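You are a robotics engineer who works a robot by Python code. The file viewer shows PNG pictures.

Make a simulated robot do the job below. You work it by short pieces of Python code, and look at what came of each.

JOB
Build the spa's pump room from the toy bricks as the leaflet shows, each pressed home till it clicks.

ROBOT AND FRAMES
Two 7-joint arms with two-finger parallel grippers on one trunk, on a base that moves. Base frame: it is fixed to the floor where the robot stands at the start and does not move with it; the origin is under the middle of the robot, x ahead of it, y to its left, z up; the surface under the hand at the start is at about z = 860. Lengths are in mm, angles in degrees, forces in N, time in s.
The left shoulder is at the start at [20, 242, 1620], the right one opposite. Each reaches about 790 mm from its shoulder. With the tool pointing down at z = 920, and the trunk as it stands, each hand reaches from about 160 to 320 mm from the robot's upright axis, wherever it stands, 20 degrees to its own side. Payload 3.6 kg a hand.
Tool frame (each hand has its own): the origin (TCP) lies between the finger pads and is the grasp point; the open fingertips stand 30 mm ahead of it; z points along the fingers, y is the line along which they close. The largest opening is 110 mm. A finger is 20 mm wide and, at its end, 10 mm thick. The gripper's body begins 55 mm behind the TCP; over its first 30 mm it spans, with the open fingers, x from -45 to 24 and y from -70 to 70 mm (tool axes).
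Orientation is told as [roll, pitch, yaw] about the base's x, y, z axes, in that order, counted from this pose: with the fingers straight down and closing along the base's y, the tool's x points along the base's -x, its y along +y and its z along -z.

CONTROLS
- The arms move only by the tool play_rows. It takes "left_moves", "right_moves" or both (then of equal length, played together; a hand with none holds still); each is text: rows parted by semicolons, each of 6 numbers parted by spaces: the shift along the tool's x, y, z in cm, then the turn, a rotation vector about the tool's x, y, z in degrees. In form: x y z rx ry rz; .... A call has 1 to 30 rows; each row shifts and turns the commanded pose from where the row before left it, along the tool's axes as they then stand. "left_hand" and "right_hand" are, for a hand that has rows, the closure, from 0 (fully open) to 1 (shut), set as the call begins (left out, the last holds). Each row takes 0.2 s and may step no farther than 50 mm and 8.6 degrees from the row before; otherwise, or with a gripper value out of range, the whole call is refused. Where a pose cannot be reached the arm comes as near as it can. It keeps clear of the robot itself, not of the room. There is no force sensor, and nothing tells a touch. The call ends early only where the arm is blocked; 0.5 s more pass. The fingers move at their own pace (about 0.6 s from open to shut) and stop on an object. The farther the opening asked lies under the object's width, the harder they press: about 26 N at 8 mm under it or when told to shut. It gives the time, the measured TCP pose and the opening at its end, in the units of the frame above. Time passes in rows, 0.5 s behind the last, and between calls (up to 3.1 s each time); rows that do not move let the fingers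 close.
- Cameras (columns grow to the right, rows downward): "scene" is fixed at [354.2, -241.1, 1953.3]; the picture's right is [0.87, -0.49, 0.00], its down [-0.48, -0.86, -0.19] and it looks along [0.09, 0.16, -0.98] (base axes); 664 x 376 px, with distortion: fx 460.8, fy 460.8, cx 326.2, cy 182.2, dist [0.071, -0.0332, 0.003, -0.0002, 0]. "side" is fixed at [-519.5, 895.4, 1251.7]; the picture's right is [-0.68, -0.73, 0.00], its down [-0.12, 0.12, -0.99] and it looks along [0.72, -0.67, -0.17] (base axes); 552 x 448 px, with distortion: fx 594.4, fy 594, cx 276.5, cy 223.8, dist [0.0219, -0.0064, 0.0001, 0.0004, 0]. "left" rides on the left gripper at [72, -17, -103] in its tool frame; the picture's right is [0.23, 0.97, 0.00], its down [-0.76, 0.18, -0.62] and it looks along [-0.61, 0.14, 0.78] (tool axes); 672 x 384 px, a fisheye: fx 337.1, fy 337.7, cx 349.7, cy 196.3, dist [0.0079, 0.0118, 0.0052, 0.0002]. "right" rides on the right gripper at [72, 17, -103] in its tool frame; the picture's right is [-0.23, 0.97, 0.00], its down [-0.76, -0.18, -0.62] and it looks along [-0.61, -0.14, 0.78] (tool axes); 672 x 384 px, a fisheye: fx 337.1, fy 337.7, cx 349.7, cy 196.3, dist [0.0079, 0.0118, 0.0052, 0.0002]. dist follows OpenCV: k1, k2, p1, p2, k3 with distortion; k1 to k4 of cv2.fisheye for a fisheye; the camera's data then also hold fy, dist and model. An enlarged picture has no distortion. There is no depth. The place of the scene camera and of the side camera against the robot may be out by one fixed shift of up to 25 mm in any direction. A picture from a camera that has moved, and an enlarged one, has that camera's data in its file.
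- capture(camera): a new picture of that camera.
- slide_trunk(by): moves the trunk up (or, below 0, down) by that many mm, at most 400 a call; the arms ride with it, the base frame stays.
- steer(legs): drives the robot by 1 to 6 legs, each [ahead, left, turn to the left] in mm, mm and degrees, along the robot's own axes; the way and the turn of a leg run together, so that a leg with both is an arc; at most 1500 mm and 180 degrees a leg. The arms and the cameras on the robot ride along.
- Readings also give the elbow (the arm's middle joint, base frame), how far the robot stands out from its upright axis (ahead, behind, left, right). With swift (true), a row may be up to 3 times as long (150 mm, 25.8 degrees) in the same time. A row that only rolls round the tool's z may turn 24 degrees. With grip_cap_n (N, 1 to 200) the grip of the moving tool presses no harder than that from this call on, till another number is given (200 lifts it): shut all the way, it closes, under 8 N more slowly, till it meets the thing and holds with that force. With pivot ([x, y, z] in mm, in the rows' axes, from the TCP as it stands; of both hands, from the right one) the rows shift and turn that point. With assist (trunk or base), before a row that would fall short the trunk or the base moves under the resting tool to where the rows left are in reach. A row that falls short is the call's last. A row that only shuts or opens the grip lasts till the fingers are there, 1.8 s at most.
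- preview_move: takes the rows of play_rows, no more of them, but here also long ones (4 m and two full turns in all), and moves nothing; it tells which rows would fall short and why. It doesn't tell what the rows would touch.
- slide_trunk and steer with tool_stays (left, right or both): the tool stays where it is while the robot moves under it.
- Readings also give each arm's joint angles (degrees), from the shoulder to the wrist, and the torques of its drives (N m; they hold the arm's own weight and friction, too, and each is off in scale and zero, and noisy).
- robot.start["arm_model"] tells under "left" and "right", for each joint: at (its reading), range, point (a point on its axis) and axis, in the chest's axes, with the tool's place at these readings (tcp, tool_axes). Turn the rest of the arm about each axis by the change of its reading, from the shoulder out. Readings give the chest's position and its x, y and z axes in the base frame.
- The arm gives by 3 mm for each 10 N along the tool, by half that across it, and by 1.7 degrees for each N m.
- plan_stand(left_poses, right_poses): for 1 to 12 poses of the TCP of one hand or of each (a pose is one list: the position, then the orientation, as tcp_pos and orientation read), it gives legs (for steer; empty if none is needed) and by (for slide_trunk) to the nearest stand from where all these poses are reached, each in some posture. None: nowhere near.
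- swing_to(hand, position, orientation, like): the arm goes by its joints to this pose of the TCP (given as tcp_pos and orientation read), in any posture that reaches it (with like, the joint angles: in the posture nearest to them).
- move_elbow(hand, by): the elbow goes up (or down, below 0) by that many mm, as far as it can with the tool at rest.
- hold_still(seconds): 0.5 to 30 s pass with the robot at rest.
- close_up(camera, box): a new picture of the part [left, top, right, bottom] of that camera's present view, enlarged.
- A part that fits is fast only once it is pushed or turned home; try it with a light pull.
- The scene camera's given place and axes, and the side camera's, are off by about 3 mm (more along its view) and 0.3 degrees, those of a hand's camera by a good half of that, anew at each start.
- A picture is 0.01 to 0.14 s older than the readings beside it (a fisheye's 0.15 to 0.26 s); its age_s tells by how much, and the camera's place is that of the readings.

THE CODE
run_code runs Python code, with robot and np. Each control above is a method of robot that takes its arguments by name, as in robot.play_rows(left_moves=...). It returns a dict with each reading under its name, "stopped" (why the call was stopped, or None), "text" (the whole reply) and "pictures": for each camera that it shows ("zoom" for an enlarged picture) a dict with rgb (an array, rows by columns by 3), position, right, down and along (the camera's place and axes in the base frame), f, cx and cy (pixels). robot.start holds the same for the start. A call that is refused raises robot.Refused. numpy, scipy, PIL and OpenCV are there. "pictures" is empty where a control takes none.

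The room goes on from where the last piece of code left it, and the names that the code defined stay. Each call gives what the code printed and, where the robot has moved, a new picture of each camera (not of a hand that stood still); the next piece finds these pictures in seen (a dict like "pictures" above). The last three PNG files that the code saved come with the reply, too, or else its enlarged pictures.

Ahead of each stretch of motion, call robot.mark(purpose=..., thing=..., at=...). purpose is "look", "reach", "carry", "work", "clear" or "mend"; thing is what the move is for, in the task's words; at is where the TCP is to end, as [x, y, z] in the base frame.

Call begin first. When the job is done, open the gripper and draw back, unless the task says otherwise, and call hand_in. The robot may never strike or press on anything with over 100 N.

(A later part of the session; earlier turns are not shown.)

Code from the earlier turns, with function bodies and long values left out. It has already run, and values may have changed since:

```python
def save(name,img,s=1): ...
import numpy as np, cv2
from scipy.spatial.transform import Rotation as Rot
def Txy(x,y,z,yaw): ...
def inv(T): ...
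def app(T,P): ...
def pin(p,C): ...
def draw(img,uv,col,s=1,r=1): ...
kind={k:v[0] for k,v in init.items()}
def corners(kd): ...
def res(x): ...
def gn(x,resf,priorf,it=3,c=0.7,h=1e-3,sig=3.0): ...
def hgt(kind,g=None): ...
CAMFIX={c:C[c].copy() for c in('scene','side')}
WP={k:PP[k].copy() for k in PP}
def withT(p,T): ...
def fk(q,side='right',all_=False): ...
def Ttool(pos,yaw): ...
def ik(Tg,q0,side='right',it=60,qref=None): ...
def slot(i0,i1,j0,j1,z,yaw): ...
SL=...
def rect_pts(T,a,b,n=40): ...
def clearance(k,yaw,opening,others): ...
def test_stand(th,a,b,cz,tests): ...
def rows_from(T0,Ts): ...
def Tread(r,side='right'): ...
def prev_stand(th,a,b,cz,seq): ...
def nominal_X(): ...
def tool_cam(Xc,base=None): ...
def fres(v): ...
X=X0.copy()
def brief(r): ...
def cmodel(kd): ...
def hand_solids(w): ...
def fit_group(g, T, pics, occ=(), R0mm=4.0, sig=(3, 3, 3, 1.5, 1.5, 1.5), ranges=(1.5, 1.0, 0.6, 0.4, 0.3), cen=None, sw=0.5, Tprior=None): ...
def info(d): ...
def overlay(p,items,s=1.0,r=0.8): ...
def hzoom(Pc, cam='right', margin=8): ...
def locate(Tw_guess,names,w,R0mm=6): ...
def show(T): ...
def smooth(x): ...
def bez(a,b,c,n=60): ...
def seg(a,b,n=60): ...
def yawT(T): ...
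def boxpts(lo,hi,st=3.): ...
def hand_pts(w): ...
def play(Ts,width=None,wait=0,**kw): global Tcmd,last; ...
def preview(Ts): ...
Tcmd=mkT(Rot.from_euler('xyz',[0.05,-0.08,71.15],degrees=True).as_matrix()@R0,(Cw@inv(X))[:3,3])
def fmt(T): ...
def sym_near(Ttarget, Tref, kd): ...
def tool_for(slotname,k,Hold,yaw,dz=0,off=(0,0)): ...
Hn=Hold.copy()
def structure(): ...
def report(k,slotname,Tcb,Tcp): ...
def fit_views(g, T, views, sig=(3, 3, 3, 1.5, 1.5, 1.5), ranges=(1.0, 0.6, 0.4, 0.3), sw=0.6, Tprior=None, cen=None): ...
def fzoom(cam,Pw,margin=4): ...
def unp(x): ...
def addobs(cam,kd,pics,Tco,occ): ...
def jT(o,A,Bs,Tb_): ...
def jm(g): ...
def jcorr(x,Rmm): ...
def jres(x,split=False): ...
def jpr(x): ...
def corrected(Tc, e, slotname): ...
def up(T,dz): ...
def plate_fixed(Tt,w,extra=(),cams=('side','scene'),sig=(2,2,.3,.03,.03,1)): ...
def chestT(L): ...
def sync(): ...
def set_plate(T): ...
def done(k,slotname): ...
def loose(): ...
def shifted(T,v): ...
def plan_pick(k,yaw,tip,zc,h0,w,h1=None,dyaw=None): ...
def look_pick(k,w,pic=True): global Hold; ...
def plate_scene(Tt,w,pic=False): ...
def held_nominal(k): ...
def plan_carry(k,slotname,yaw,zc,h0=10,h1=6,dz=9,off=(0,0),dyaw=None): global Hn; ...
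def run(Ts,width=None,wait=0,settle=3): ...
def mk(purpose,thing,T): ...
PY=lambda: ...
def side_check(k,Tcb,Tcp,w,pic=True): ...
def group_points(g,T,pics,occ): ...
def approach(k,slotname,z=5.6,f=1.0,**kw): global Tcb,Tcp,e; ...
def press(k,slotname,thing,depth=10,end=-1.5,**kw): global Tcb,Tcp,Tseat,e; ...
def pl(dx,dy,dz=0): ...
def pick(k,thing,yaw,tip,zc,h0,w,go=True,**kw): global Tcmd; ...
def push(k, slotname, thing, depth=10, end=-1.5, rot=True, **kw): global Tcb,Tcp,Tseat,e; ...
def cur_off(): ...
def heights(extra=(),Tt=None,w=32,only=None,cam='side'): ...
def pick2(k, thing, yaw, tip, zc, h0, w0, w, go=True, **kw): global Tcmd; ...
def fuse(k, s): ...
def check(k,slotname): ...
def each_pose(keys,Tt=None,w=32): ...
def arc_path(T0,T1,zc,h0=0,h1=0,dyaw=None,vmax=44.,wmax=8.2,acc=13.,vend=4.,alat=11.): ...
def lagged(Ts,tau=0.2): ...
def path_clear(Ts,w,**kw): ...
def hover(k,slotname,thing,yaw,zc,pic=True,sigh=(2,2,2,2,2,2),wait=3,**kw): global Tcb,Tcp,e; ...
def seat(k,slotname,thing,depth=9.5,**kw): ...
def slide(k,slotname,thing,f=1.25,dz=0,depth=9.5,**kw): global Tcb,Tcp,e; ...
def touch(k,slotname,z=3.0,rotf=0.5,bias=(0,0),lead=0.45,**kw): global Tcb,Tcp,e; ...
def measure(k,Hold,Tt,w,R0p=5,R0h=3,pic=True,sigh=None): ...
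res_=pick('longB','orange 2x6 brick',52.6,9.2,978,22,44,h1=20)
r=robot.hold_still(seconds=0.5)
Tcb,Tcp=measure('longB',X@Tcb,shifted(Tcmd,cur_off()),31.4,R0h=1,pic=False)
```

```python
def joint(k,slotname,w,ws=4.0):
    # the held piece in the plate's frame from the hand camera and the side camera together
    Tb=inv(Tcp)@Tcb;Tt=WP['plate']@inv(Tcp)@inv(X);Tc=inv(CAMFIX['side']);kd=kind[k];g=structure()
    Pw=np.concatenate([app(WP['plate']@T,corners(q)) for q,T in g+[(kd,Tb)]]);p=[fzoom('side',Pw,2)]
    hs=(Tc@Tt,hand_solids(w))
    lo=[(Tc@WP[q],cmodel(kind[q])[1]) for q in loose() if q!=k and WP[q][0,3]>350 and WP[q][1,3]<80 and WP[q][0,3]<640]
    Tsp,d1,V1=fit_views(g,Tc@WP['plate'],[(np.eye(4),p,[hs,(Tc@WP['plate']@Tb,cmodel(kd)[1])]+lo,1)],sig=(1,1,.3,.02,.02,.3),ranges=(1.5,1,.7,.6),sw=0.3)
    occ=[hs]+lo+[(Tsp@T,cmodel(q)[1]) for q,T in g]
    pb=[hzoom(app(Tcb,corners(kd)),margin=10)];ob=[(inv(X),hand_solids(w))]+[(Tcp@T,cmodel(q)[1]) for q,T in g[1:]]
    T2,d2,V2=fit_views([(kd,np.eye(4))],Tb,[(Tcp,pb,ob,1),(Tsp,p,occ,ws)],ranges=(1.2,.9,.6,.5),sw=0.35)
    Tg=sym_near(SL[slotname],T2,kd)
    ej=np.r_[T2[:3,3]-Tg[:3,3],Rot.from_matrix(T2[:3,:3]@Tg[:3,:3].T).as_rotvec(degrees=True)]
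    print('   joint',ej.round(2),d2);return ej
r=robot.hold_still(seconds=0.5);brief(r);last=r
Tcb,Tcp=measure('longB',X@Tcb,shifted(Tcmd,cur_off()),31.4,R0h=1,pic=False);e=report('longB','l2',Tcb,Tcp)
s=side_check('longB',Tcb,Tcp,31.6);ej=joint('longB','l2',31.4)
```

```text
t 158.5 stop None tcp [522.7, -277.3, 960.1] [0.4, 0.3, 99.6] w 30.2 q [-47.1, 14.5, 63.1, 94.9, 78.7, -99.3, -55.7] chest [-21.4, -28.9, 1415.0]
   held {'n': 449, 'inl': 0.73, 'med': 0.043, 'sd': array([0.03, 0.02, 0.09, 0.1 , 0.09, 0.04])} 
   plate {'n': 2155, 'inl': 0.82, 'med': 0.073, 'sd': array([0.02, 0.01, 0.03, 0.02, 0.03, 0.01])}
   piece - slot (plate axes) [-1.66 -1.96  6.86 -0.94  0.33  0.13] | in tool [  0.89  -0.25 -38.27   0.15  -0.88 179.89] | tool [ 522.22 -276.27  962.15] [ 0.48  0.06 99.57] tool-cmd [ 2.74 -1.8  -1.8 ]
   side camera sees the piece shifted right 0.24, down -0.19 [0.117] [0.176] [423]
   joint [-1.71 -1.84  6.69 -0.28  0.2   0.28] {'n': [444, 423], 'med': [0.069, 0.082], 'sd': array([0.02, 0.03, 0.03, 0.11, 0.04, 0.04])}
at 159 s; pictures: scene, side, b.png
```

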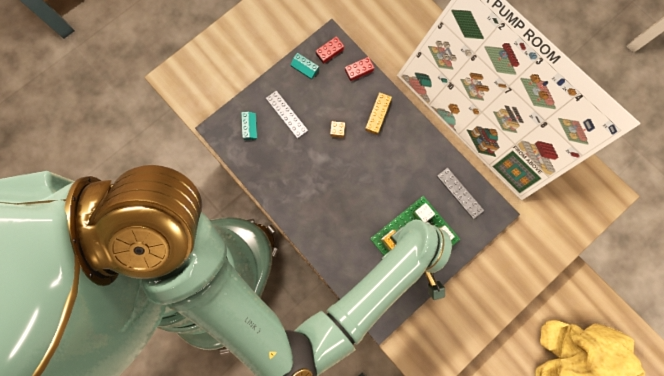

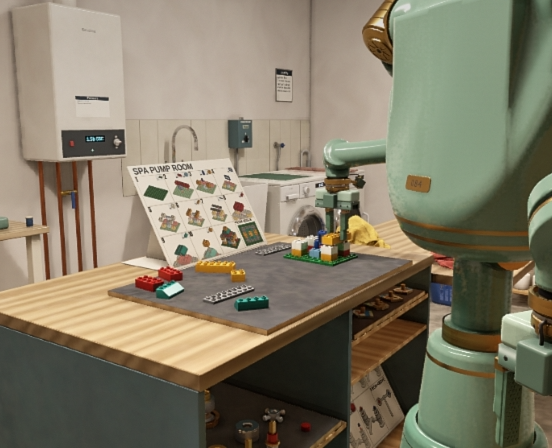

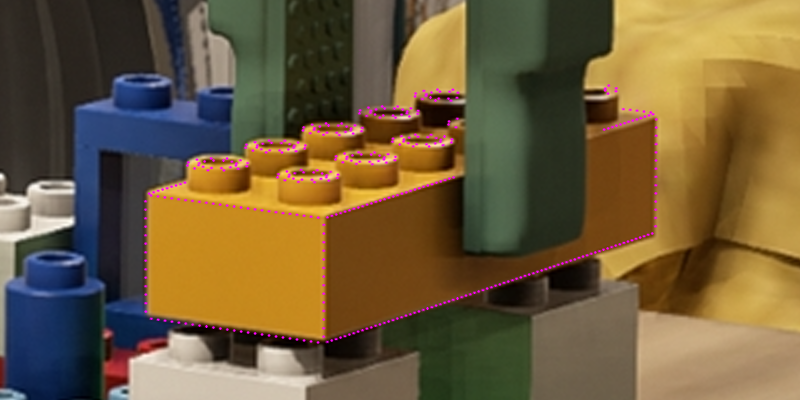

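```python
def look(k,slotname,R0h=1,off=None):
    global Tcb,Tcp,e
    w=last['right_width']+1.2
    Tcb,Tcp=measure(k,X@Tcb,shifted(Tcmd,cur_off() if off is None else off),w,R0p=4,R0h=R0h,pic=False);report(k,slotname,Tcb,Tcp)
    e=joint(k,slotname,w)
def step(k,slotname,zs,lead=0.45,settle=4,rlead=0.15):
    off=cur_off();e2=e.copy();m=np.hypot(e[0],e[1]);e2[:2]*=(max(0.45*m,m-lead)/m if m>0.2 else 0)
    e2[3:]=np.sign(e[3:])*np.maximum(0,np.abs(e[3:])-[0.25,0.25,rlead])
    Ts0=corrected(Tcmd,e2,slotname)
    run([up(Ts0,q) for q in zs],None,settle=settle);look(k,slotname,off=off)
e=ej;e[5]=0.2
step('longB','l2',[6.2,5.7])
side_check('longB',Tcb,Tcp,31.6)
```

```text
t 159.8 stop None tcp [523.4, -274.1, 961.3] [0.4, 0.3, 99.6] w 30.2 q [-47.1, 14.6, 62.8, 95.2, 78.7, -99.5, -55.1] chest [-21.4, -28.9, 1415.0]
   rows 6 read-cmd [ 2.8 -1.3 -1.7] [0.4  0.33 0.31]
   held {'n': 449, 'inl': 0.72, 'med': 0.045, 'sd': array([0.03, 0.02, 0.09, 0.1 , 0.1 , 0.04])} 
   plate {'n': 2253, 'inl': 0.82, 'med': 0.07, 'sd': array([0.02, 0.01, 0.03, 0.02, 0.03, 0.01])}
   piece - slot (plate axes) [-0.78  0.56  7.22 -0.99  0.3   0.12] | in tool [  0.85  -0.25 -38.29   0.14  -0.95 179.87] | tool [ 522.65 -273.63  962.53] [ 0.45  0.04 99.58] tool-cmd [ 2.02 -0.87 -0.43]
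   joint [-0.85  0.68  7.14 -0.26  0.15  0.3 ] {'n': [444, 423], 'med': [0.064, 0.083], 'sd': array([0.03, 0.03, 0.03, 0.11, 0.04, 0.04])}
   side camera sees the piece shifted right 0.29, down -0.32 [0.117] [0.18] [421]
at 160 s; pictures: scene, side, b.png
```

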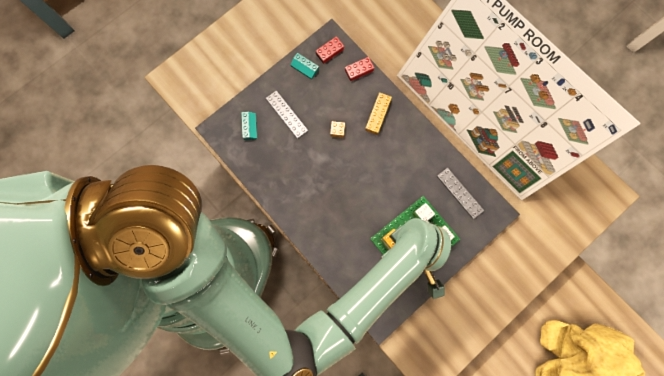

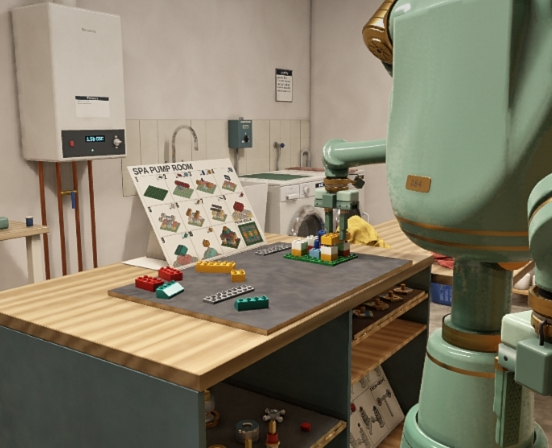

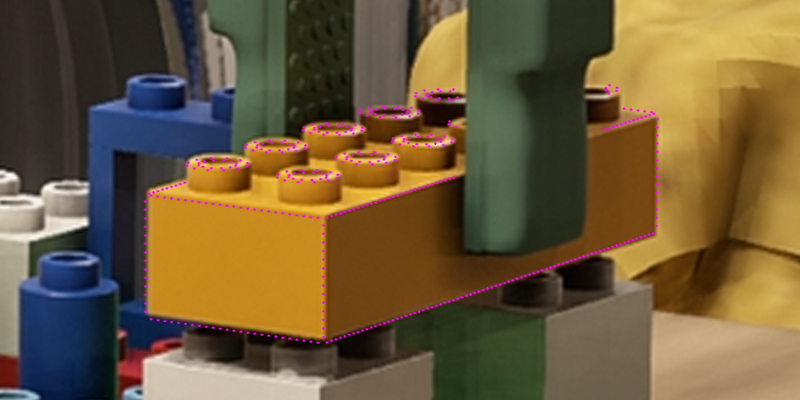

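```python
def entered(e,L=0):
    m=np.hypot(e[0],e[1])+L*np.radians(abs(e[5]))
    return m<0.33 or (e[2]<3.85 and m<0.65)
step('longB','l2',[6.0,4.9,3.7,3.0],lead=0.35,settle=3)
print(entered(e,32));side_check('longB',Tcb,Tcp,31.6)
```

```text
t 161.3 stop None tcp [524.1, -274.6, 956.8] [0.2, 0.2, 99.3] w 30.2 q [-46.6, 14.8, 62.6, 94.3, 78.2, -98.9, -55.5] chest [-21.7, -28.8, 1415.0]
   rows 7 read-cmd [ 2.8 -1.5 -2. ] [0.2  0.23 0.16]
   held {'n': 449, 'inl': 0.73, 'med': 0.044, 'sd': array([0.03, 0.02, 0.09, 0.1 , 0.09, 0.04])} 
   plate {'n': 2152, 'inl': 0.82, 'med': 0.073, 'sd': array([0.02, 0.01, 0.03, 0.02, 0.03, 0.01])}
   piece - slot (plate axes) [ 0.07 -0.05  3.59 -0.93  0.29 -0.17] | in tool [  0.87  -0.25 -38.27   0.15  -0.91 179.88] | tool [ 523.58 -274.13  958.88] [ 0.43  0.01 99.28] tool-cmd [ 2.3  -1.    0.06]
   joint [ 0.01  0.07  3.46 -0.23  0.14 -0.01] {'n': [444, 422], 'med': [0.066, 0.084], 'sd': array([0.02, 0.03, 0.03, 0.11, 0.04, 0.04])}
True
   side camera sees the piece shifted right 0.27, down -0.23 [0.117] [0.194] [420]
at 161 s; pictures: scene, right, side, b.png
```

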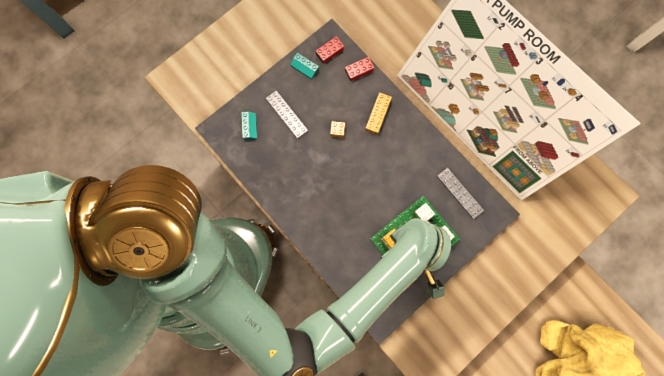

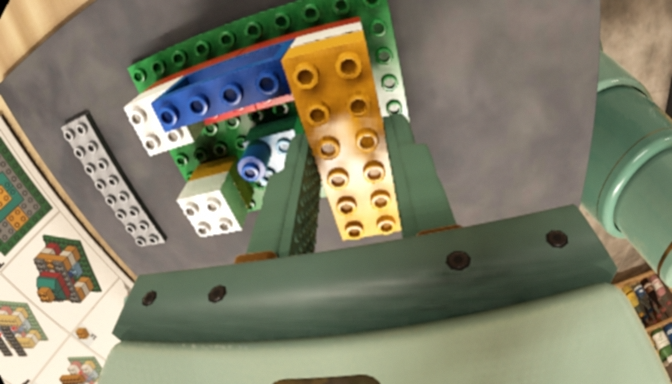

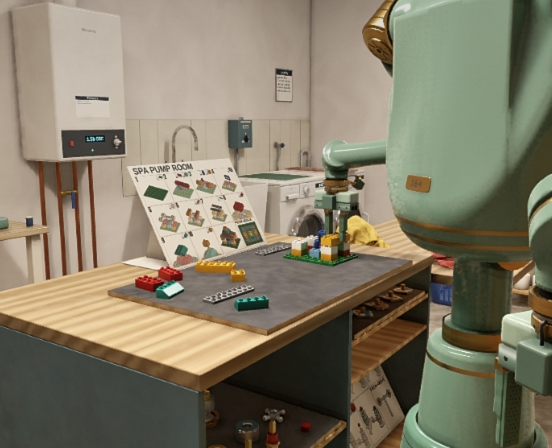

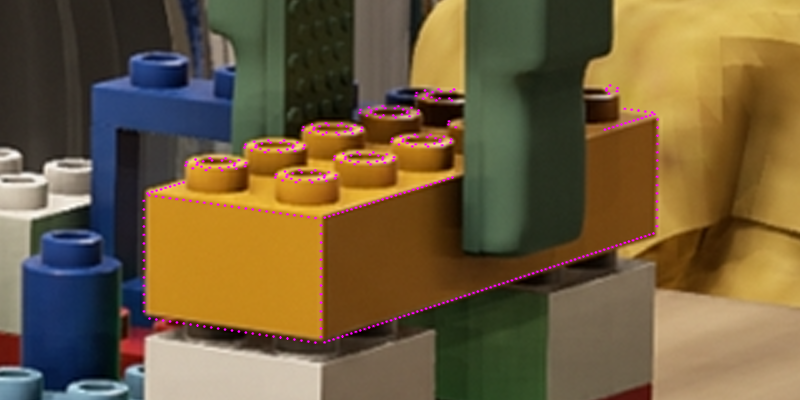

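```python
push('longB','l2','orange 2x6 brick',depth=12,pic=False);ej=joint('longB','l2',31.4);_=check('longB','l2')
```

```text
t 163.6 stop None tcp [524.5, -274.5, 953.0] [-0.4, -0.1, 99.4] w 30.2 q [-46.5, 14.5, 62.5, 93.7, 77.6, -97.3, -56.8] chest [-21.3, -27.0, 1414.2]
   rows 11 read-cmd [ 3.3 -1.2 -0.9] [-0.28  0.13  0.26]
   torques [-7.21, 5.13, 4.49, 2.21, -0.29, -0.23, -0.05]
   held {'n': 445, 'inl': 0.71, 'med': 0.063, 'sd': array([0.03, 0.02, 0.09, 0.13, 0.09, 0.04])} 
   plate {'n': 2105, 'inl': 0.83, 'med': 0.074, 'sd': array([0.02, 0.01, 0.03, 0.02, 0.03, 0.01])}
   piece - slot (plate axes) [ 0.03 -0.13  0.33 -0.76 -0.09 -0.19] | in tool [  0.8   -0.13 -37.96  -0.03  -1.02 179.77] | tool [ 523.33 -274.37  955.31] [-0.12 -0.26 99.37] tool-cmd [ 2.11 -1.1   1.45]
   side camera sees the piece shifted right 0.20, down 0.13 [0.112] [0.248] [375]
   joint [ 0.06  0.06 -0.08  0.02 -0.23  0.1 ] {'n': [401, 351], 'med': [0.078, 0.086], 'sd': array([0.03, 0.03, 0.04, 0.13, 0.06, 0.05])}
   heights {'plate': (-0.01, 781), 'lb': (0.01, 126), 'redD': (-0.05, 6), 'redC': (-0.01, 28), 'rnd': (-0.16, 100), 'orA': (0.34, 43), 'orC': (0.33, 49), 'win': (0.08, 113), 'whD': (-0.08, 57), 'whC': (-0.25, 70), 'whA': (-0.07, 146), 'whB': (-0.0, 206), 'longB': (-0.11, 345)}
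at 164 s; pictures: scene, right, side, b.png
```

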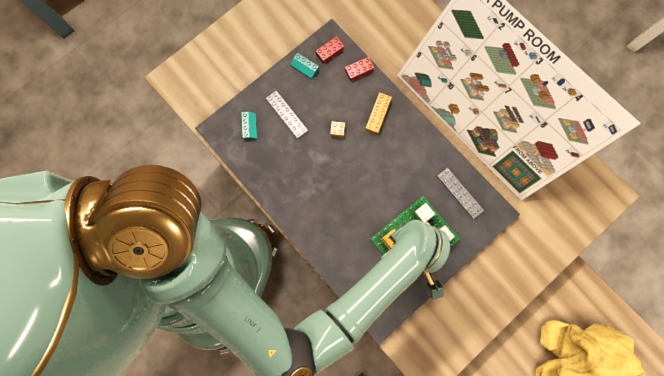

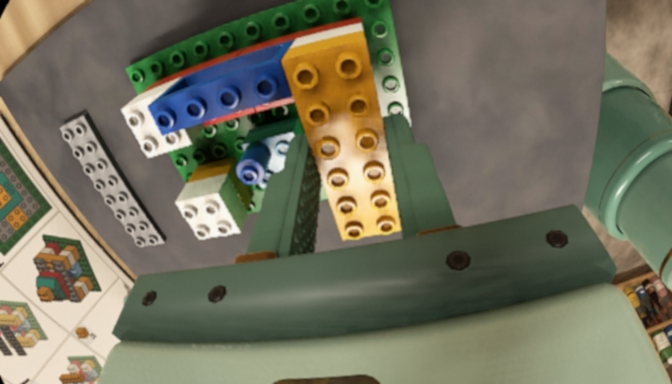

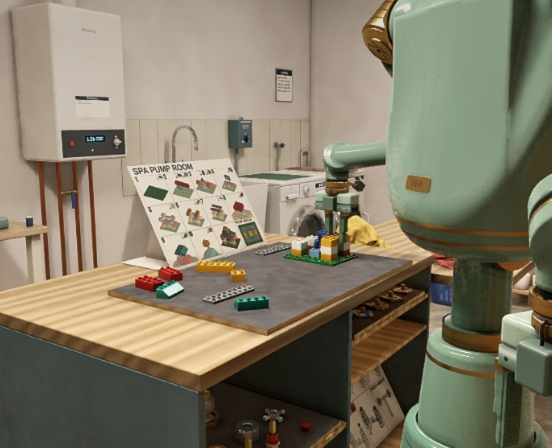

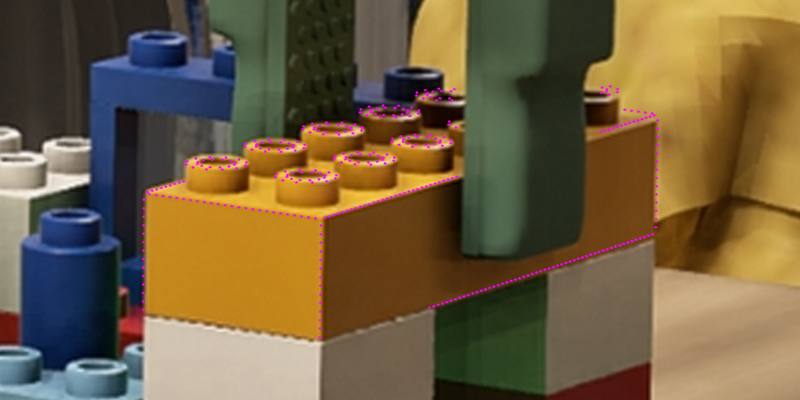

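```python
done('longB','l2')
pick('longA','',39.9,9.2,1005,26,44,go=False,h1=20)
```

```text
plan 16 rows [647.96  33.47 912.32] [ 0.   0.  39.9] {'whC': (10.8, 10.8, 0.0), 'longA': (6.2, 5.7, 16.0), 'whD': (10.9, 10.9, 0.0), 'longB': (5.1, 5.1, 0.0)}
at 164 s; pictures: none, as the robot has not moved
```

```python
res_=pick('longA','orange 2x6 brick',39.9,9.2,1005,26,44,h1=20)
set_plate(res_[0]);OFF=np.array([2.0,-1.0,-0.7])
_=plan_carry('longA','l1',PY()+90,1008,h0=15,h1=24,dz=7,off=(2.8,0))
```

```text
plan 16 rows [647.96  33.47 912.32] [ 0.   0.  39.9] {'whC': (10.8, 10.8, 0.0), 'longA': (6.2, 5.7, 16.0), 'whD': (10.9, 10.9, 0.0), 'longB': (5.1, 5.1, 0.0)}
t 168.2 stop None tcp [650.1, 32.0, 909.0] [-0.4, 0.2, 40.1] w 44.7 q [3.0, 38.7, 20.0, 58.6, 63.8, -94.2, 25.2] chest [-20.3, -27.1, 1414.1]
   rows 21 read-cmd [ 2.1 -1.5 -3.3] [-0.4  0.2  0.2]
   pick {'n': 563, 'inl': 0.82, 'med': 0.05, 'sd': array([0.04, 0.02, 0.12, 0.12, 0.12, 0.04])} in tool [  0.24   0.08 -37.34  -0.1    0.06 179.89] tool-cmd [ 0.86 -0.14 -2.76]
   plate by scene {'n': 3985, 'inl': 0.87, 'med': 0.153, 'sd': array([0.03, 0.03, 0.05, 0.02, 0.02, 0.03])} moved [ 0.11  0.15  0.01  0.    0.   -0.  ]
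plan 15 rows [ 618.94 -256.29  962.07] [ 0.    0.   99.33] w 32 {'whA': (2.9, 3.3, 18.0), 'whB': (2.9, 3.3, 18.0), 'win': (3.2, 3.2, 16.0)}
at 168 s; pictures: scene, right, side, a.png
```

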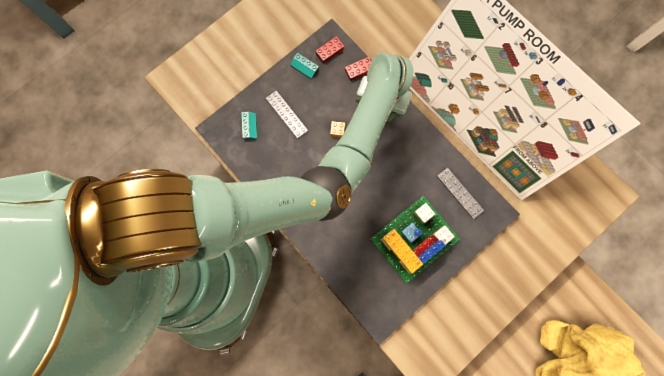

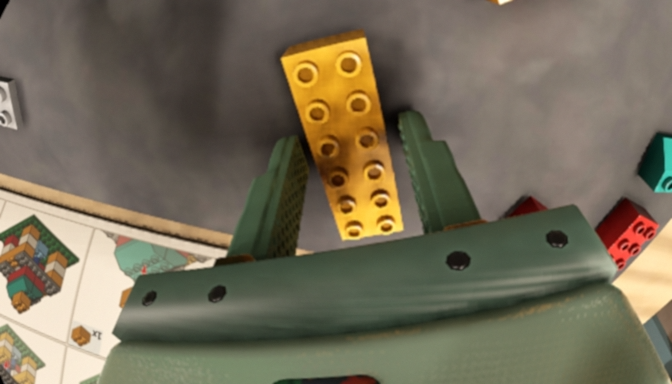

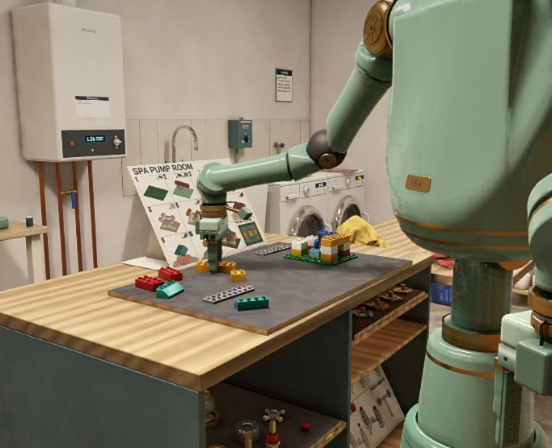

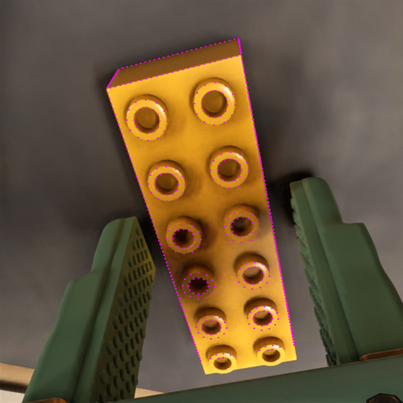

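```python
OFF=np.array([1.4,-0.9,-0.7])
def hover(k,slotname,thing,yaw,zc,pic=True,wait=3,settle=5,**kw):
    global Tcb,Tcp,e
    Ts=plan_carry(k,slotname,yaw,zc,**kw)
    mk('carry',thing,up(Ts[-1],-kw.get('dz',9)));run(Ts,0,wait=wait,settle=settle)
    w=last['right_width']+1.2
    Tcb,Tcp=measure(k,Hn,shifted(Tcmd,OFF),w,R0p=5,R0h=3,pic=pic);report(k,slotname,Tcb,Tcp)
    e=joint(k,slotname,w);side_check(k,Tcb,Tcp,w,pic=False)
hover('longA','l1','orange 2x6 brick',PY()+90,1008,h0=15,h1=24,dz=7.5,off=(2.6,0))
```

```text
plan 15 rows [ 619.34 -256.43  962.57] [ 0.    0.   99.33] w 32 {'whA': (3.4, 3.8, 18.0), 'whB': (3.4, 3.8, 18.0), 'win': (3.0, 3.0, 16.0)}
t 173.2 stop None tcp [621.6, -257.4, 959.0] [-0.1, 0.2, 99.5] w 30.3 q [-37.7, 31.0, 61.2, 73.8, 78.5, -98.6, -59.0] chest [-22.3, -27.0, 1415.4]
   rows 23 read-cmd [ 2.3 -1.  -3.6] [-0.1   0.2   0.17]
   held {'n': 444, 'inl': 0.67, 'med': 0.07, 'sd': array([0.03, 0.02, 0.09, 0.13, 0.1 , 0.04])} 
   plate {'n': 2674, 'inl': 0.79, 'med': 0.079, 'sd': array([0.01, 0.01, 0.03, 0.02, 0.02, 0.01])}
   piece - slot (plate axes) [ 2.07  1.19  7.04 -0.87  0.04  0.04] | in tool [  0.49  -0.21 -37.5    0.09  -0.85 179.86] | tool [ 619.94 -256.5   961.57] [ 0.12  0.02 99.52] tool-cmd [ 0.6  -0.07 -1.  ]
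   joint [ 2.01  1.27  7.01 -0.19  0.25  0.22] {'n': [444, 406], 'med': [0.051, 0.117], 'sd': array([0.03, 0.03, 0.04, 0.12, 0.05, 0.04])}
   side camera sees the piece shifted right 0.23, down -0.39 [0.119] [0.166] [404]
at 173 s; pictures: scene, right, side, a.png
```

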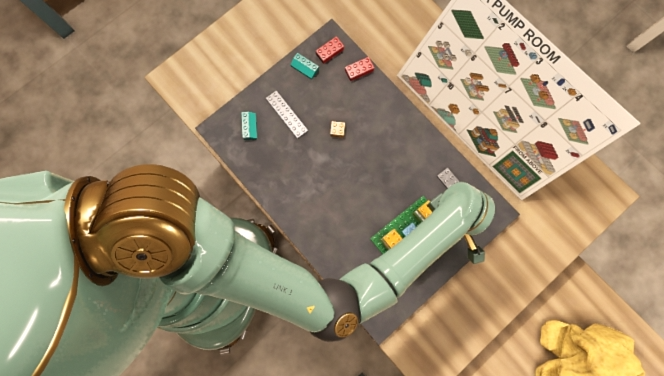

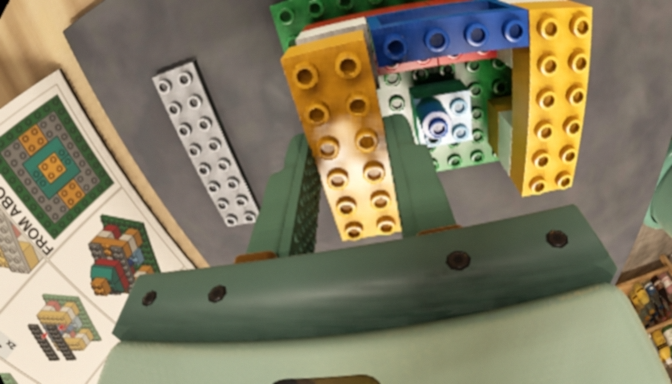

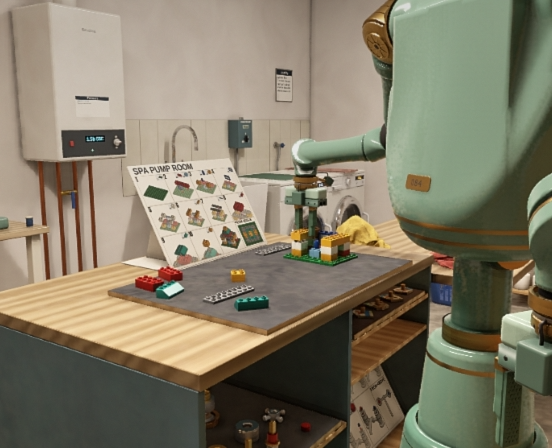

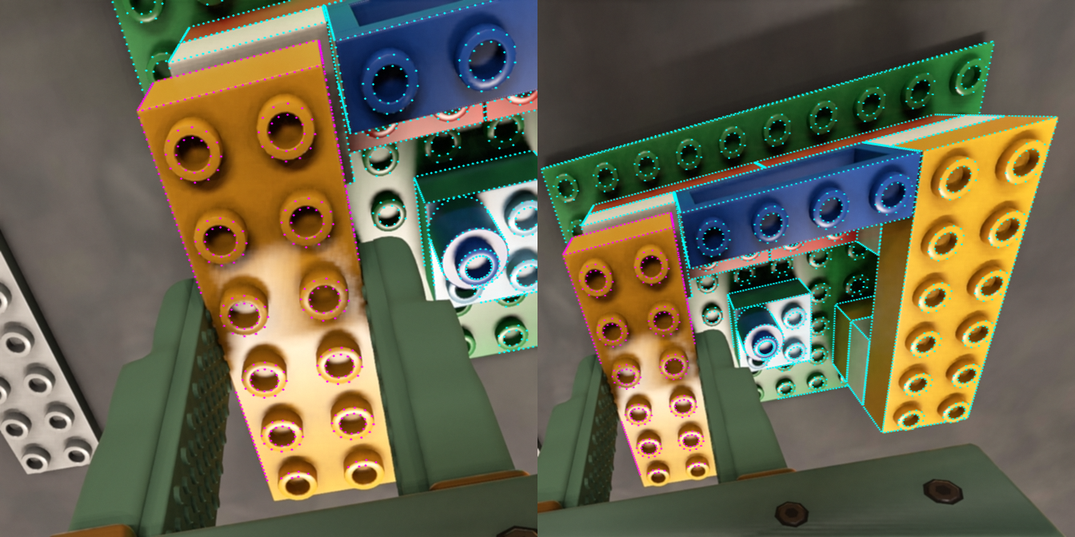

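```python
step('longA','l1',[6.4,5.8,4.9,3.8,3.1],lead=0.45,settle=3)
ok=entered(e,32);print(ok)
if ok:
    push('longA','l1','orange 2x6 brick',depth=12,pic=False);ej=joint('longA','l1',31.4);_=check('longA','l1')
else: side_check('longA',Tcb,Tcp,31.6)
```

```text
t 174.9 stop None tcp [620.7, -259.8, 956.4] [-0.1, 0.2, 99.5] w 30.3 q [-37.5, 30.8, 61.1, 73.3, 78.1, -97.9, -59.6] chest [-22.6, -26.9, 1415.4]
   rows 8 read-cmd [ 2.8 -2.1 -2.3] [-0.1   0.2   0.24]
   held {'n': 444, 'inl': 0.65, 'med': 0.066, 'sd': array([0.03, 0.02, 0.09, 0.13, 0.1 , 0.04])} 
   plate {'n': 2549, 'inl': 0.79, 'med': 0.08, 'sd': array([0.01, 0.01, 0.03, 0.02, 0.03, 0.01])}
   piece - slot (plate axes) [ 0.09  0.02  3.24 -0.71  0.37 -0.04] | in tool [  0.56  -0.18 -37.7   -0.25  -0.74 179.92] | tool [ 618.22 -258.07  957.96] [ 0.12 -0.03 99.38] tool-cmd [ 0.32 -0.37 -0.7 ]
   joint [ 0.01  0.04  3.48 -0.07  0.23  0.14] {'n': [444, 397], 'med': [0.048, 0.11], 'sd': array([0.03, 0.03, 0.03, 0.12, 0.05, 0.04])}
True
t 177.2 stop None tcp [619.3, -258.2, 952.1] [-0.2, 0.3, 99.5] w 30.3 q [-36.4, 30.4, 61.6, 72.5, 76.9, -97.8, -60.6] chest [-22.2, -26.9, 1414.5]
   rows 11 read-cmd [ 1.5 -0.4 -1.6] [0.   0.36 0.24]
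   torques [-4.34, 9.67, 4.17, 2.83, -0.36, 0.12, -0.09]
   held {'n': 419, 'inl': 0.64, 'med': 0.075, 'sd': array([0.03, 0.03, 0.1 , 0.16, 0.11, 0.04])} 
   plate {'n': 2500, 'inl': 0.8, 'med': 0.076, 'sd': array([0.01, 0.01, 0.03, 0.02, 0.02, 0.01])}
   piece - slot (plate axes) [ 0.13  0.1  -0.4  -0.41  0.15 -0.03] | in tool [  0.66  -0.19 -37.75  -0.22  -0.42 179.9 ] | tool [ 618.12 -258.09  954.37] [-0.06 -0.   99.4 ] tool-cmd [ 0.35 -0.32  0.69]
   side camera sees the piece shifted right 0.43, down -0.50 [0.118] [0.161] [345]
   joint [-0.    0.03 -0.09 -0.    0.02  0.15] {'n': [393, 318], 'med': [0.056, 0.154], 'sd': array([0.03, 0.03, 0.05, 0.14, 0.07, 0.05])}
   heights {'plate': (-0.02, 781), 'lb': (-0.02, 126), 'redD': (-0.04, 7), 'redC': (-0.03, 28), 'rnd': (-0.22, 100), 'orA': (0.3, 43), 'orC': (0.35, 49), 'win': (0.06, 184), 'whD': (-0.1, 57), 'whC': (0.23, 64), 'whA': None, 'whB': (0.22, 65), 'longB': (-0.1, 477), 'longA': (-0.1, 318)}
at 177 s; pictures: scene, right, side, b.png
```

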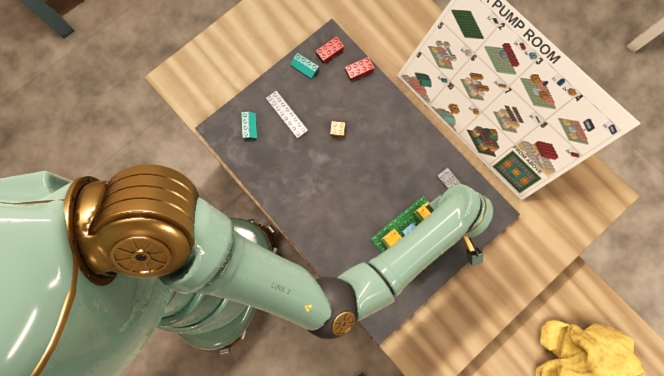

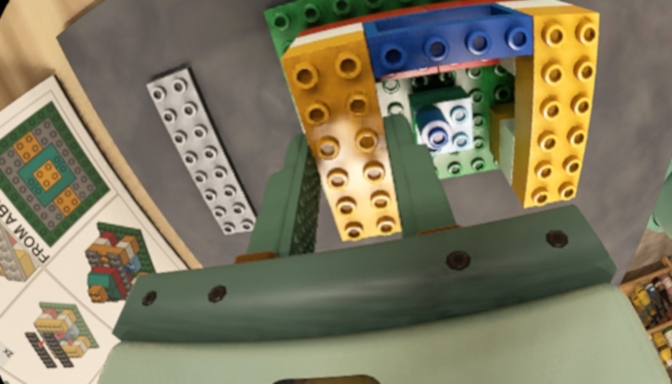

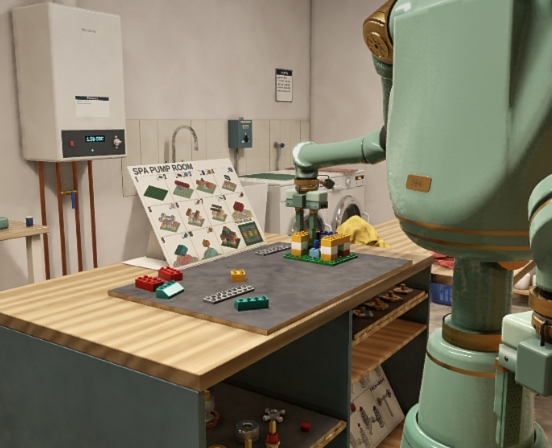

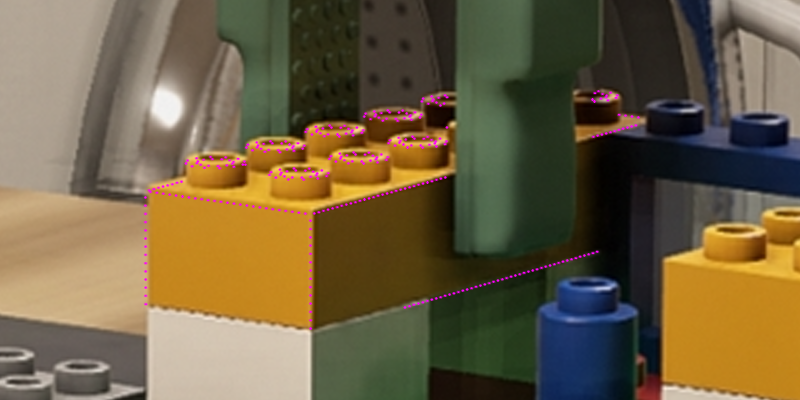

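```python
Tt=WP['plate']@inv(Tcp)@inv(X)
p,Tsp=heights([('longA','l1')],Tt,31.4,only=['longA'])
Tts=Tsp@inv(Tcp)@inv(X)
z=fzoom('side',app(Tt,np.array([[0,25,30.],[0,-25,20]])),2)
im=cv2.resize(z['rgb'],None,fx=8,fy=8,interpolation=cv2.INTER_CUBIC);im=np.clip(255*(im/255.)**0.7,0,255).astype(np.uint8)
for zz,col in((30,(255,0,255)),(32,(0,255,255))):
    Q=np.vstack([seg(np.array([-10,15.5,zz]),np.array([-10,25,zz]),12),seg(np.array([-10,25,zz]),np.array([10,25,zz]),22)])
    draw(im,pin(z,app(Tts,Q)),col,8,1.5)
uv=(pin(z,app(Tts,np.array([[0,20,28.]])))[0]*8).astype(int)
save('a.png',im[uv[1]-250:uv[1]+250,uv[0]-450:uv[0]+450])
```

```text
heights {'longA': (-0.1, 318)}
at 177 s; pictures: a.png
```

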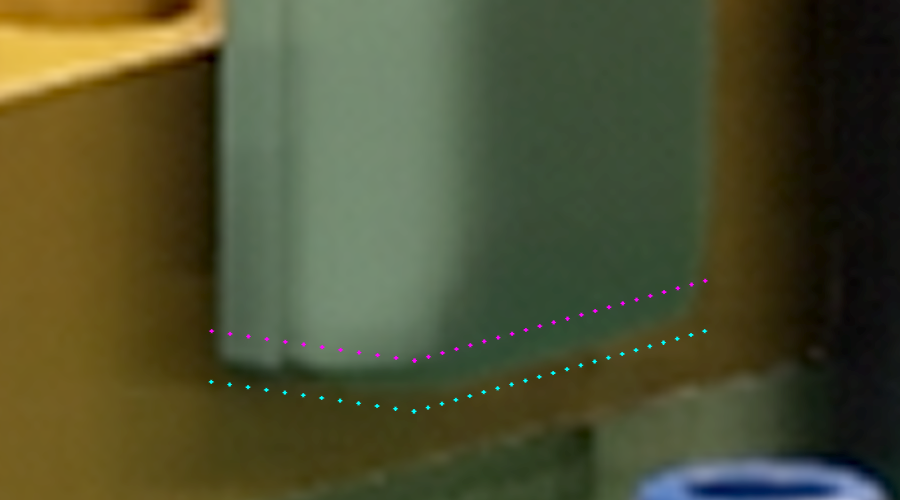

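```python
done('longA','l1');OFF=np.array([0.8,-0.3,-1.0])
T0_=Tcmd.copy();Tcmd=up(T0_,1.0)
Tg=Ttool(WP['greyB'][:3,3]+[0,0,106]-OFF,98.5)
Ts=[Tcmd]*2+arc_path(Tcmd,Tg,992,24,0);Tcmd=T0_
print(len(Ts),show(Tg),path_clear([shifted(T,OFF) for T in [Tcmd]+Ts],44))
mk('reach','grey 2x8 plate',up(Tg,-73))
run(Ts,44,wait=1,settle=0)
```

```text
11 (array([ 716.81, -225.23,  979.22]), array([ 0. ,  0. , 98.5])) {'longA': (5.7, 5.7, 0.0), 'whA': (10.0, 10.0, 0.1), 'whB': (10.6, 10.6, 0.0), 'rnd': (4.0, 4.0, 0.0)}
t 180.3 stop None tcp [719.6, -228.5, 976.8] [0.0, 0.1, 98.9] w 43.4 q [-21.1, 51.2, 52.5, 41.9, 77.0, -93.6, -68.4] chest [-20.0, -28.3, 1414.4]
   rows 12 read-cmd [ 2.8 -3.3 -2.4] [0.  0.1 0.4]
at 180 s; pictures: scene, right, side
```

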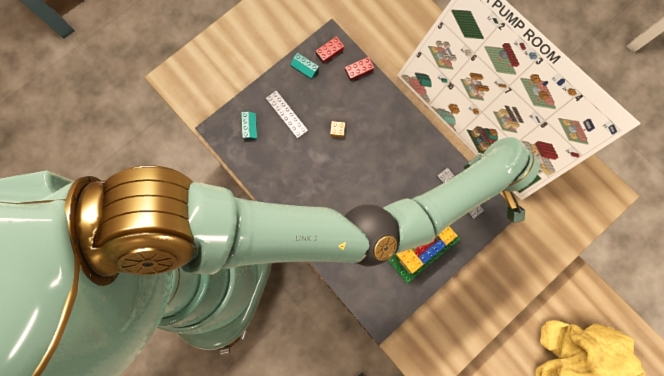

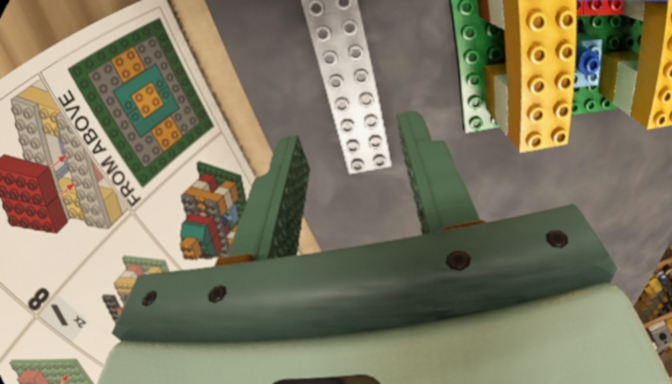

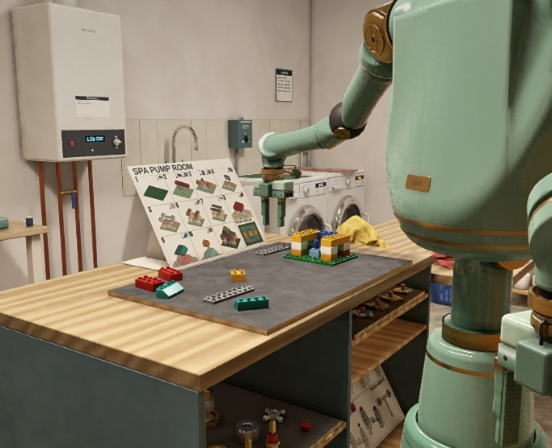

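```python
r=robot.slide_trunk(by=-58);brief(r);last=r
Tcmd=up(Tcmd,-58)
r=robot.hold_still(seconds=0.5);brief(r);last=r
Tt=look_pick('greyB',44)
Cw,d,pics=locate(shifted(Tcmd,OFF),['greyB'],44,R0mm=4);print(info(d),show(Cw@inv(X)),show(Tcmd))
Tcp_,dp=fit_group(structure(),inv(Cw)@WP['plate'],[hzoom(app(inv(Cw)@WP['plate']@Txy(48,0,25,90),corners('b26')*[1,1,2]),margin=4)],[(inv(X),hand_solids(44))],R0mm=3)
print(info(dp),show(WP['plate']@inv(Tcp_)@inv(X)))
```

```text
t 181.5 stop None tcp [719.6, -226.8, 918.0] [0.0, 0.1, 98.4] w 43.4 q [-22.6, 51.1, 52.2, 43.2, 79.1, -93.0, -67.5] chest [-18.8, -22.6, 1357.0]
t 182.1 stop None tcp [719.8, -226.7, 917.5] [0.0, 0.1, 98.4] w 43.4 q [-22.5, 51.1, 52.1, 42.9, 79.1, -92.9, -67.7] chest [-18.7, -22.5, 1357.0]
   pick {'n': 724, 'inl': 0.9, 'med': 0.048, 'sd': array([0.04, 0.02, 0.11, 0.23, 0.14, 0.03])} in tool [   0.58    0.33  -47.87    0.01   -0.19 -179.94] tool-cmd [ 1.25 -0.99 -1.13]
{'n': 724, 'inl': 0.9, 'med': 0.048, 'sd': array([0.02, 0.03, 0.08, 0.11, 0.2 , 0.02])} (array([ 718.07, -226.24,  920.08]), array([ 0.03, -0.23, 98.47])) (array([ 716.81, -225.23,  921.22]), array([ 0. ,  0. , 98.5]))
{'n': 1312, 'inl': 0.78, 'med': 0.065, 'sd': array([0.04, 0.02, 0.05, 0.03, 0.02, 0.02])} (array([ 717.7, -226. ,  920.1]), array([ 0.07, -0.11, 98.32]))
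at 182 s; pictures: scene, right, left, side, a.png
```

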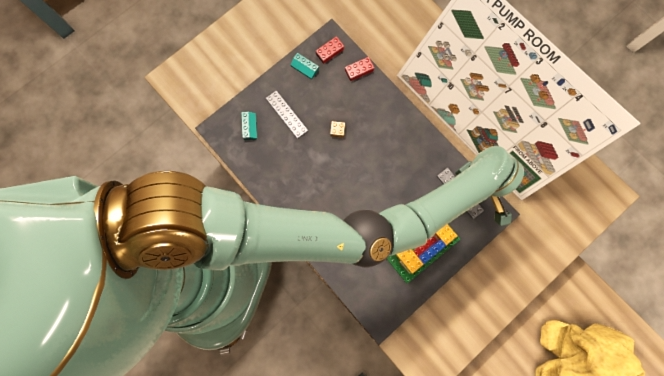

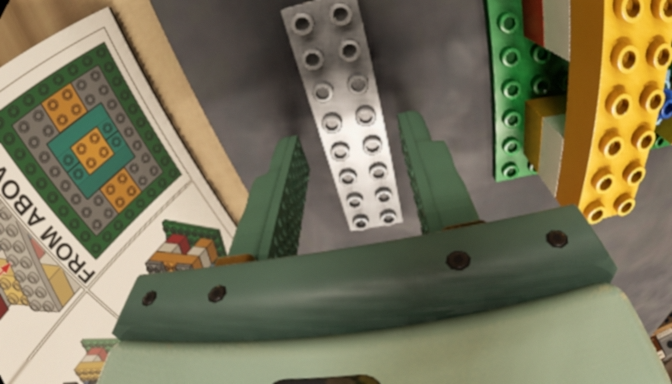

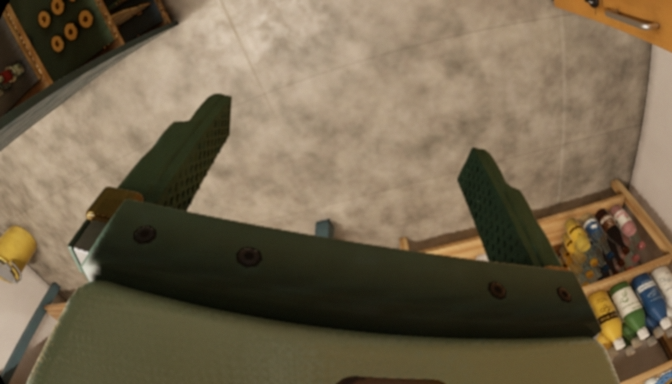

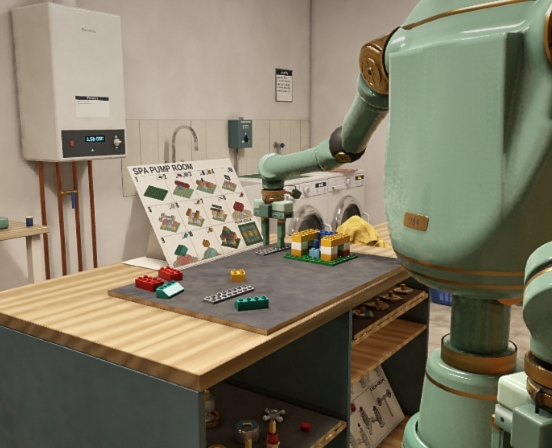

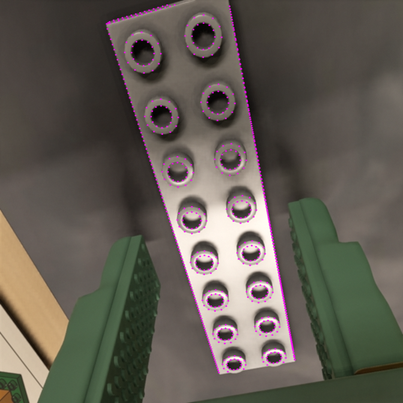

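```python
T0_=Tcmd.copy();OFF=np.array([1.2,-0.9,-1.1])
run([up(T0_,-z) for z in(5,10,13.3,15.2)],None,settle=3)
Tt=look_pick('greyB',44)
Tcp_,dp=fit_group(structure(),inv(Tt@X)@WP['plate'],[hzoom(app(inv(Tt@X)@WP['plate']@Txy(48,0,15,90),corners('b26')*[1,1,2]),margin=4)],[(inv(X),hand_solids(44))],R0mm=3)
print(info(dp),show(WP['plate']@inv(Tcp_)@inv(X)),show(Tt))
```

```text
t 183.5 stop None tcp [718.5, -227.4, 903.0] [0.0, 0.1, 98.4] w 43.4 q [-19.5, 51.6, 49.8, 38.0, 77.3, -89.3, -71.3] chest [-18.7, -22.4, 1357.0]
   rows 7 read-cmd [ 1.7 -2.2 -3. ] [ 0.   0.1 -0.1]
   pick {'n': 662, 'inl': 0.92, 'med': 0.047, 'sd': array([0.03, 0.03, 0.11, 0.24, 0.15, 0.03])} in tool [   1.55   -0.01  -32.39    0.08   -0.23 -179.94] tool-cmd [ 1.08 -1.95 -1.42]
{'n': 1062, 'inl': 0.81, 'med': 0.061, 'sd': array([0.04, 0.02, 0.04, 0.04, 0.02, 0.02])} (array([ 717.54, -226.99,  904.67]), array([ 0.07, -0.13, 98.33])) (array([ 717.88, -227.18,  904.6 ]), array([ 0.08, -0.23, 98.47]))
at 184 s; pictures: scene, right, side, a.png
```

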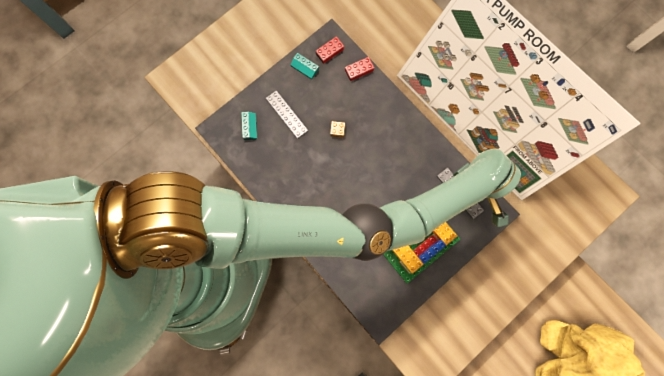

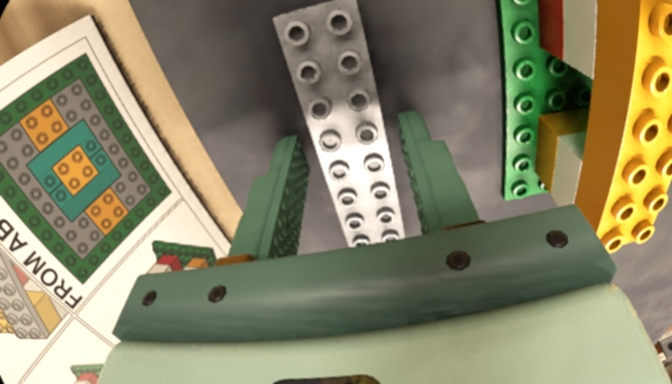

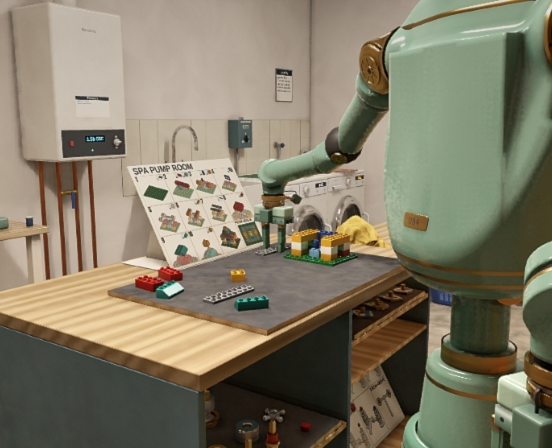

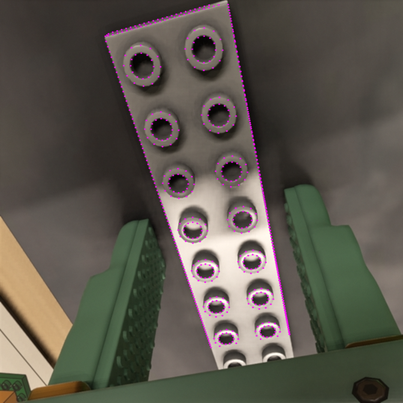

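```python
set_plate(Tt@X@Tcp_);OFF=np.array([1.2,-0.5,-0.8])
_=plan_carry('greyB','g1',PY(),1003,h0=50,h1=12,dz=8)
```

```text
plan 17 rows [ 573.73 -297.11  977.41] [0.   0.   9.47] w 32 {'win': (3.9, 4.3, 20.0), 'longB': (3.9, 4.3, 20.0), 'longA': (3.9, 4.3, 20.0)}
at 184 s; pictures: none, as the robot has not moved
```

```python
hover('greyB','g1','grey 2x8 plate',PY(),1003,h0=50,h1=12,dz=8,wait=4)
side_check('greyB',Tcb,Tcp,31.6)
```

```text
plan 17 rows [ 573.73 -297.11  977.41] [0.   0.   9.47] w 32 {'win': (3.9, 4.3, 20.0), 'longB': (3.9, 4.3, 20.0), 'longA': (3.9, 4.3, 20.0)}
t 189.1 stop None tcp [576.0, -297.8, 973.8] [-0.2, -0.1, 9.4] w 30.7 q [-49.2, 23.1, 72.7, 91.0, 90.6, -110.4, 36.9] chest [-18.8, -22.6, 1357.5]
   rows 26 read-cmd [ 2.3 -0.7 -3.6] [-0.2  -0.1  -0.07]
   held {'n': 540, 'inl': 0.93, 'med': 0.043, 'sd': array([0.02, 0.02, 0.09, 0.22, 0.1 , 0.03])} 
   plate {'n': 1514, 'inl': 0.8, 'med': 0.067, 'sd': array([0.01, 0.02, 0.04, 0.03, 0.02, 0.01])}
   piece - slot (plate axes) [-0.26  0.37  7.94 -0.17  0.04  0.14] | in tool [   1.62   -0.18  -31.8     0.14   -0.22 -179.92] | tool [ 574.41 -297.12  975.96] [-0.04 -0.18  9.53] tool-cmd [ 0.68 -0.01 -1.45]
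   joint [-0.22  0.31  7.82 -0.52 -0.17  0.15] {'n': [534, 543], 'med': [0.047, 0.112], 'sd': array([0.03, 0.03, 0.03, 0.12, 0.03, 0.04])}
   side camera sees the piece shifted right 0.06, down 0.24 [0.123] [0.13] [535]
   side camera sees the piece shifted right 0.06, down 0.24 [0.123] [0.129] [536]
at 189 s; pictures: scene, right, side, a.png, b.png
```

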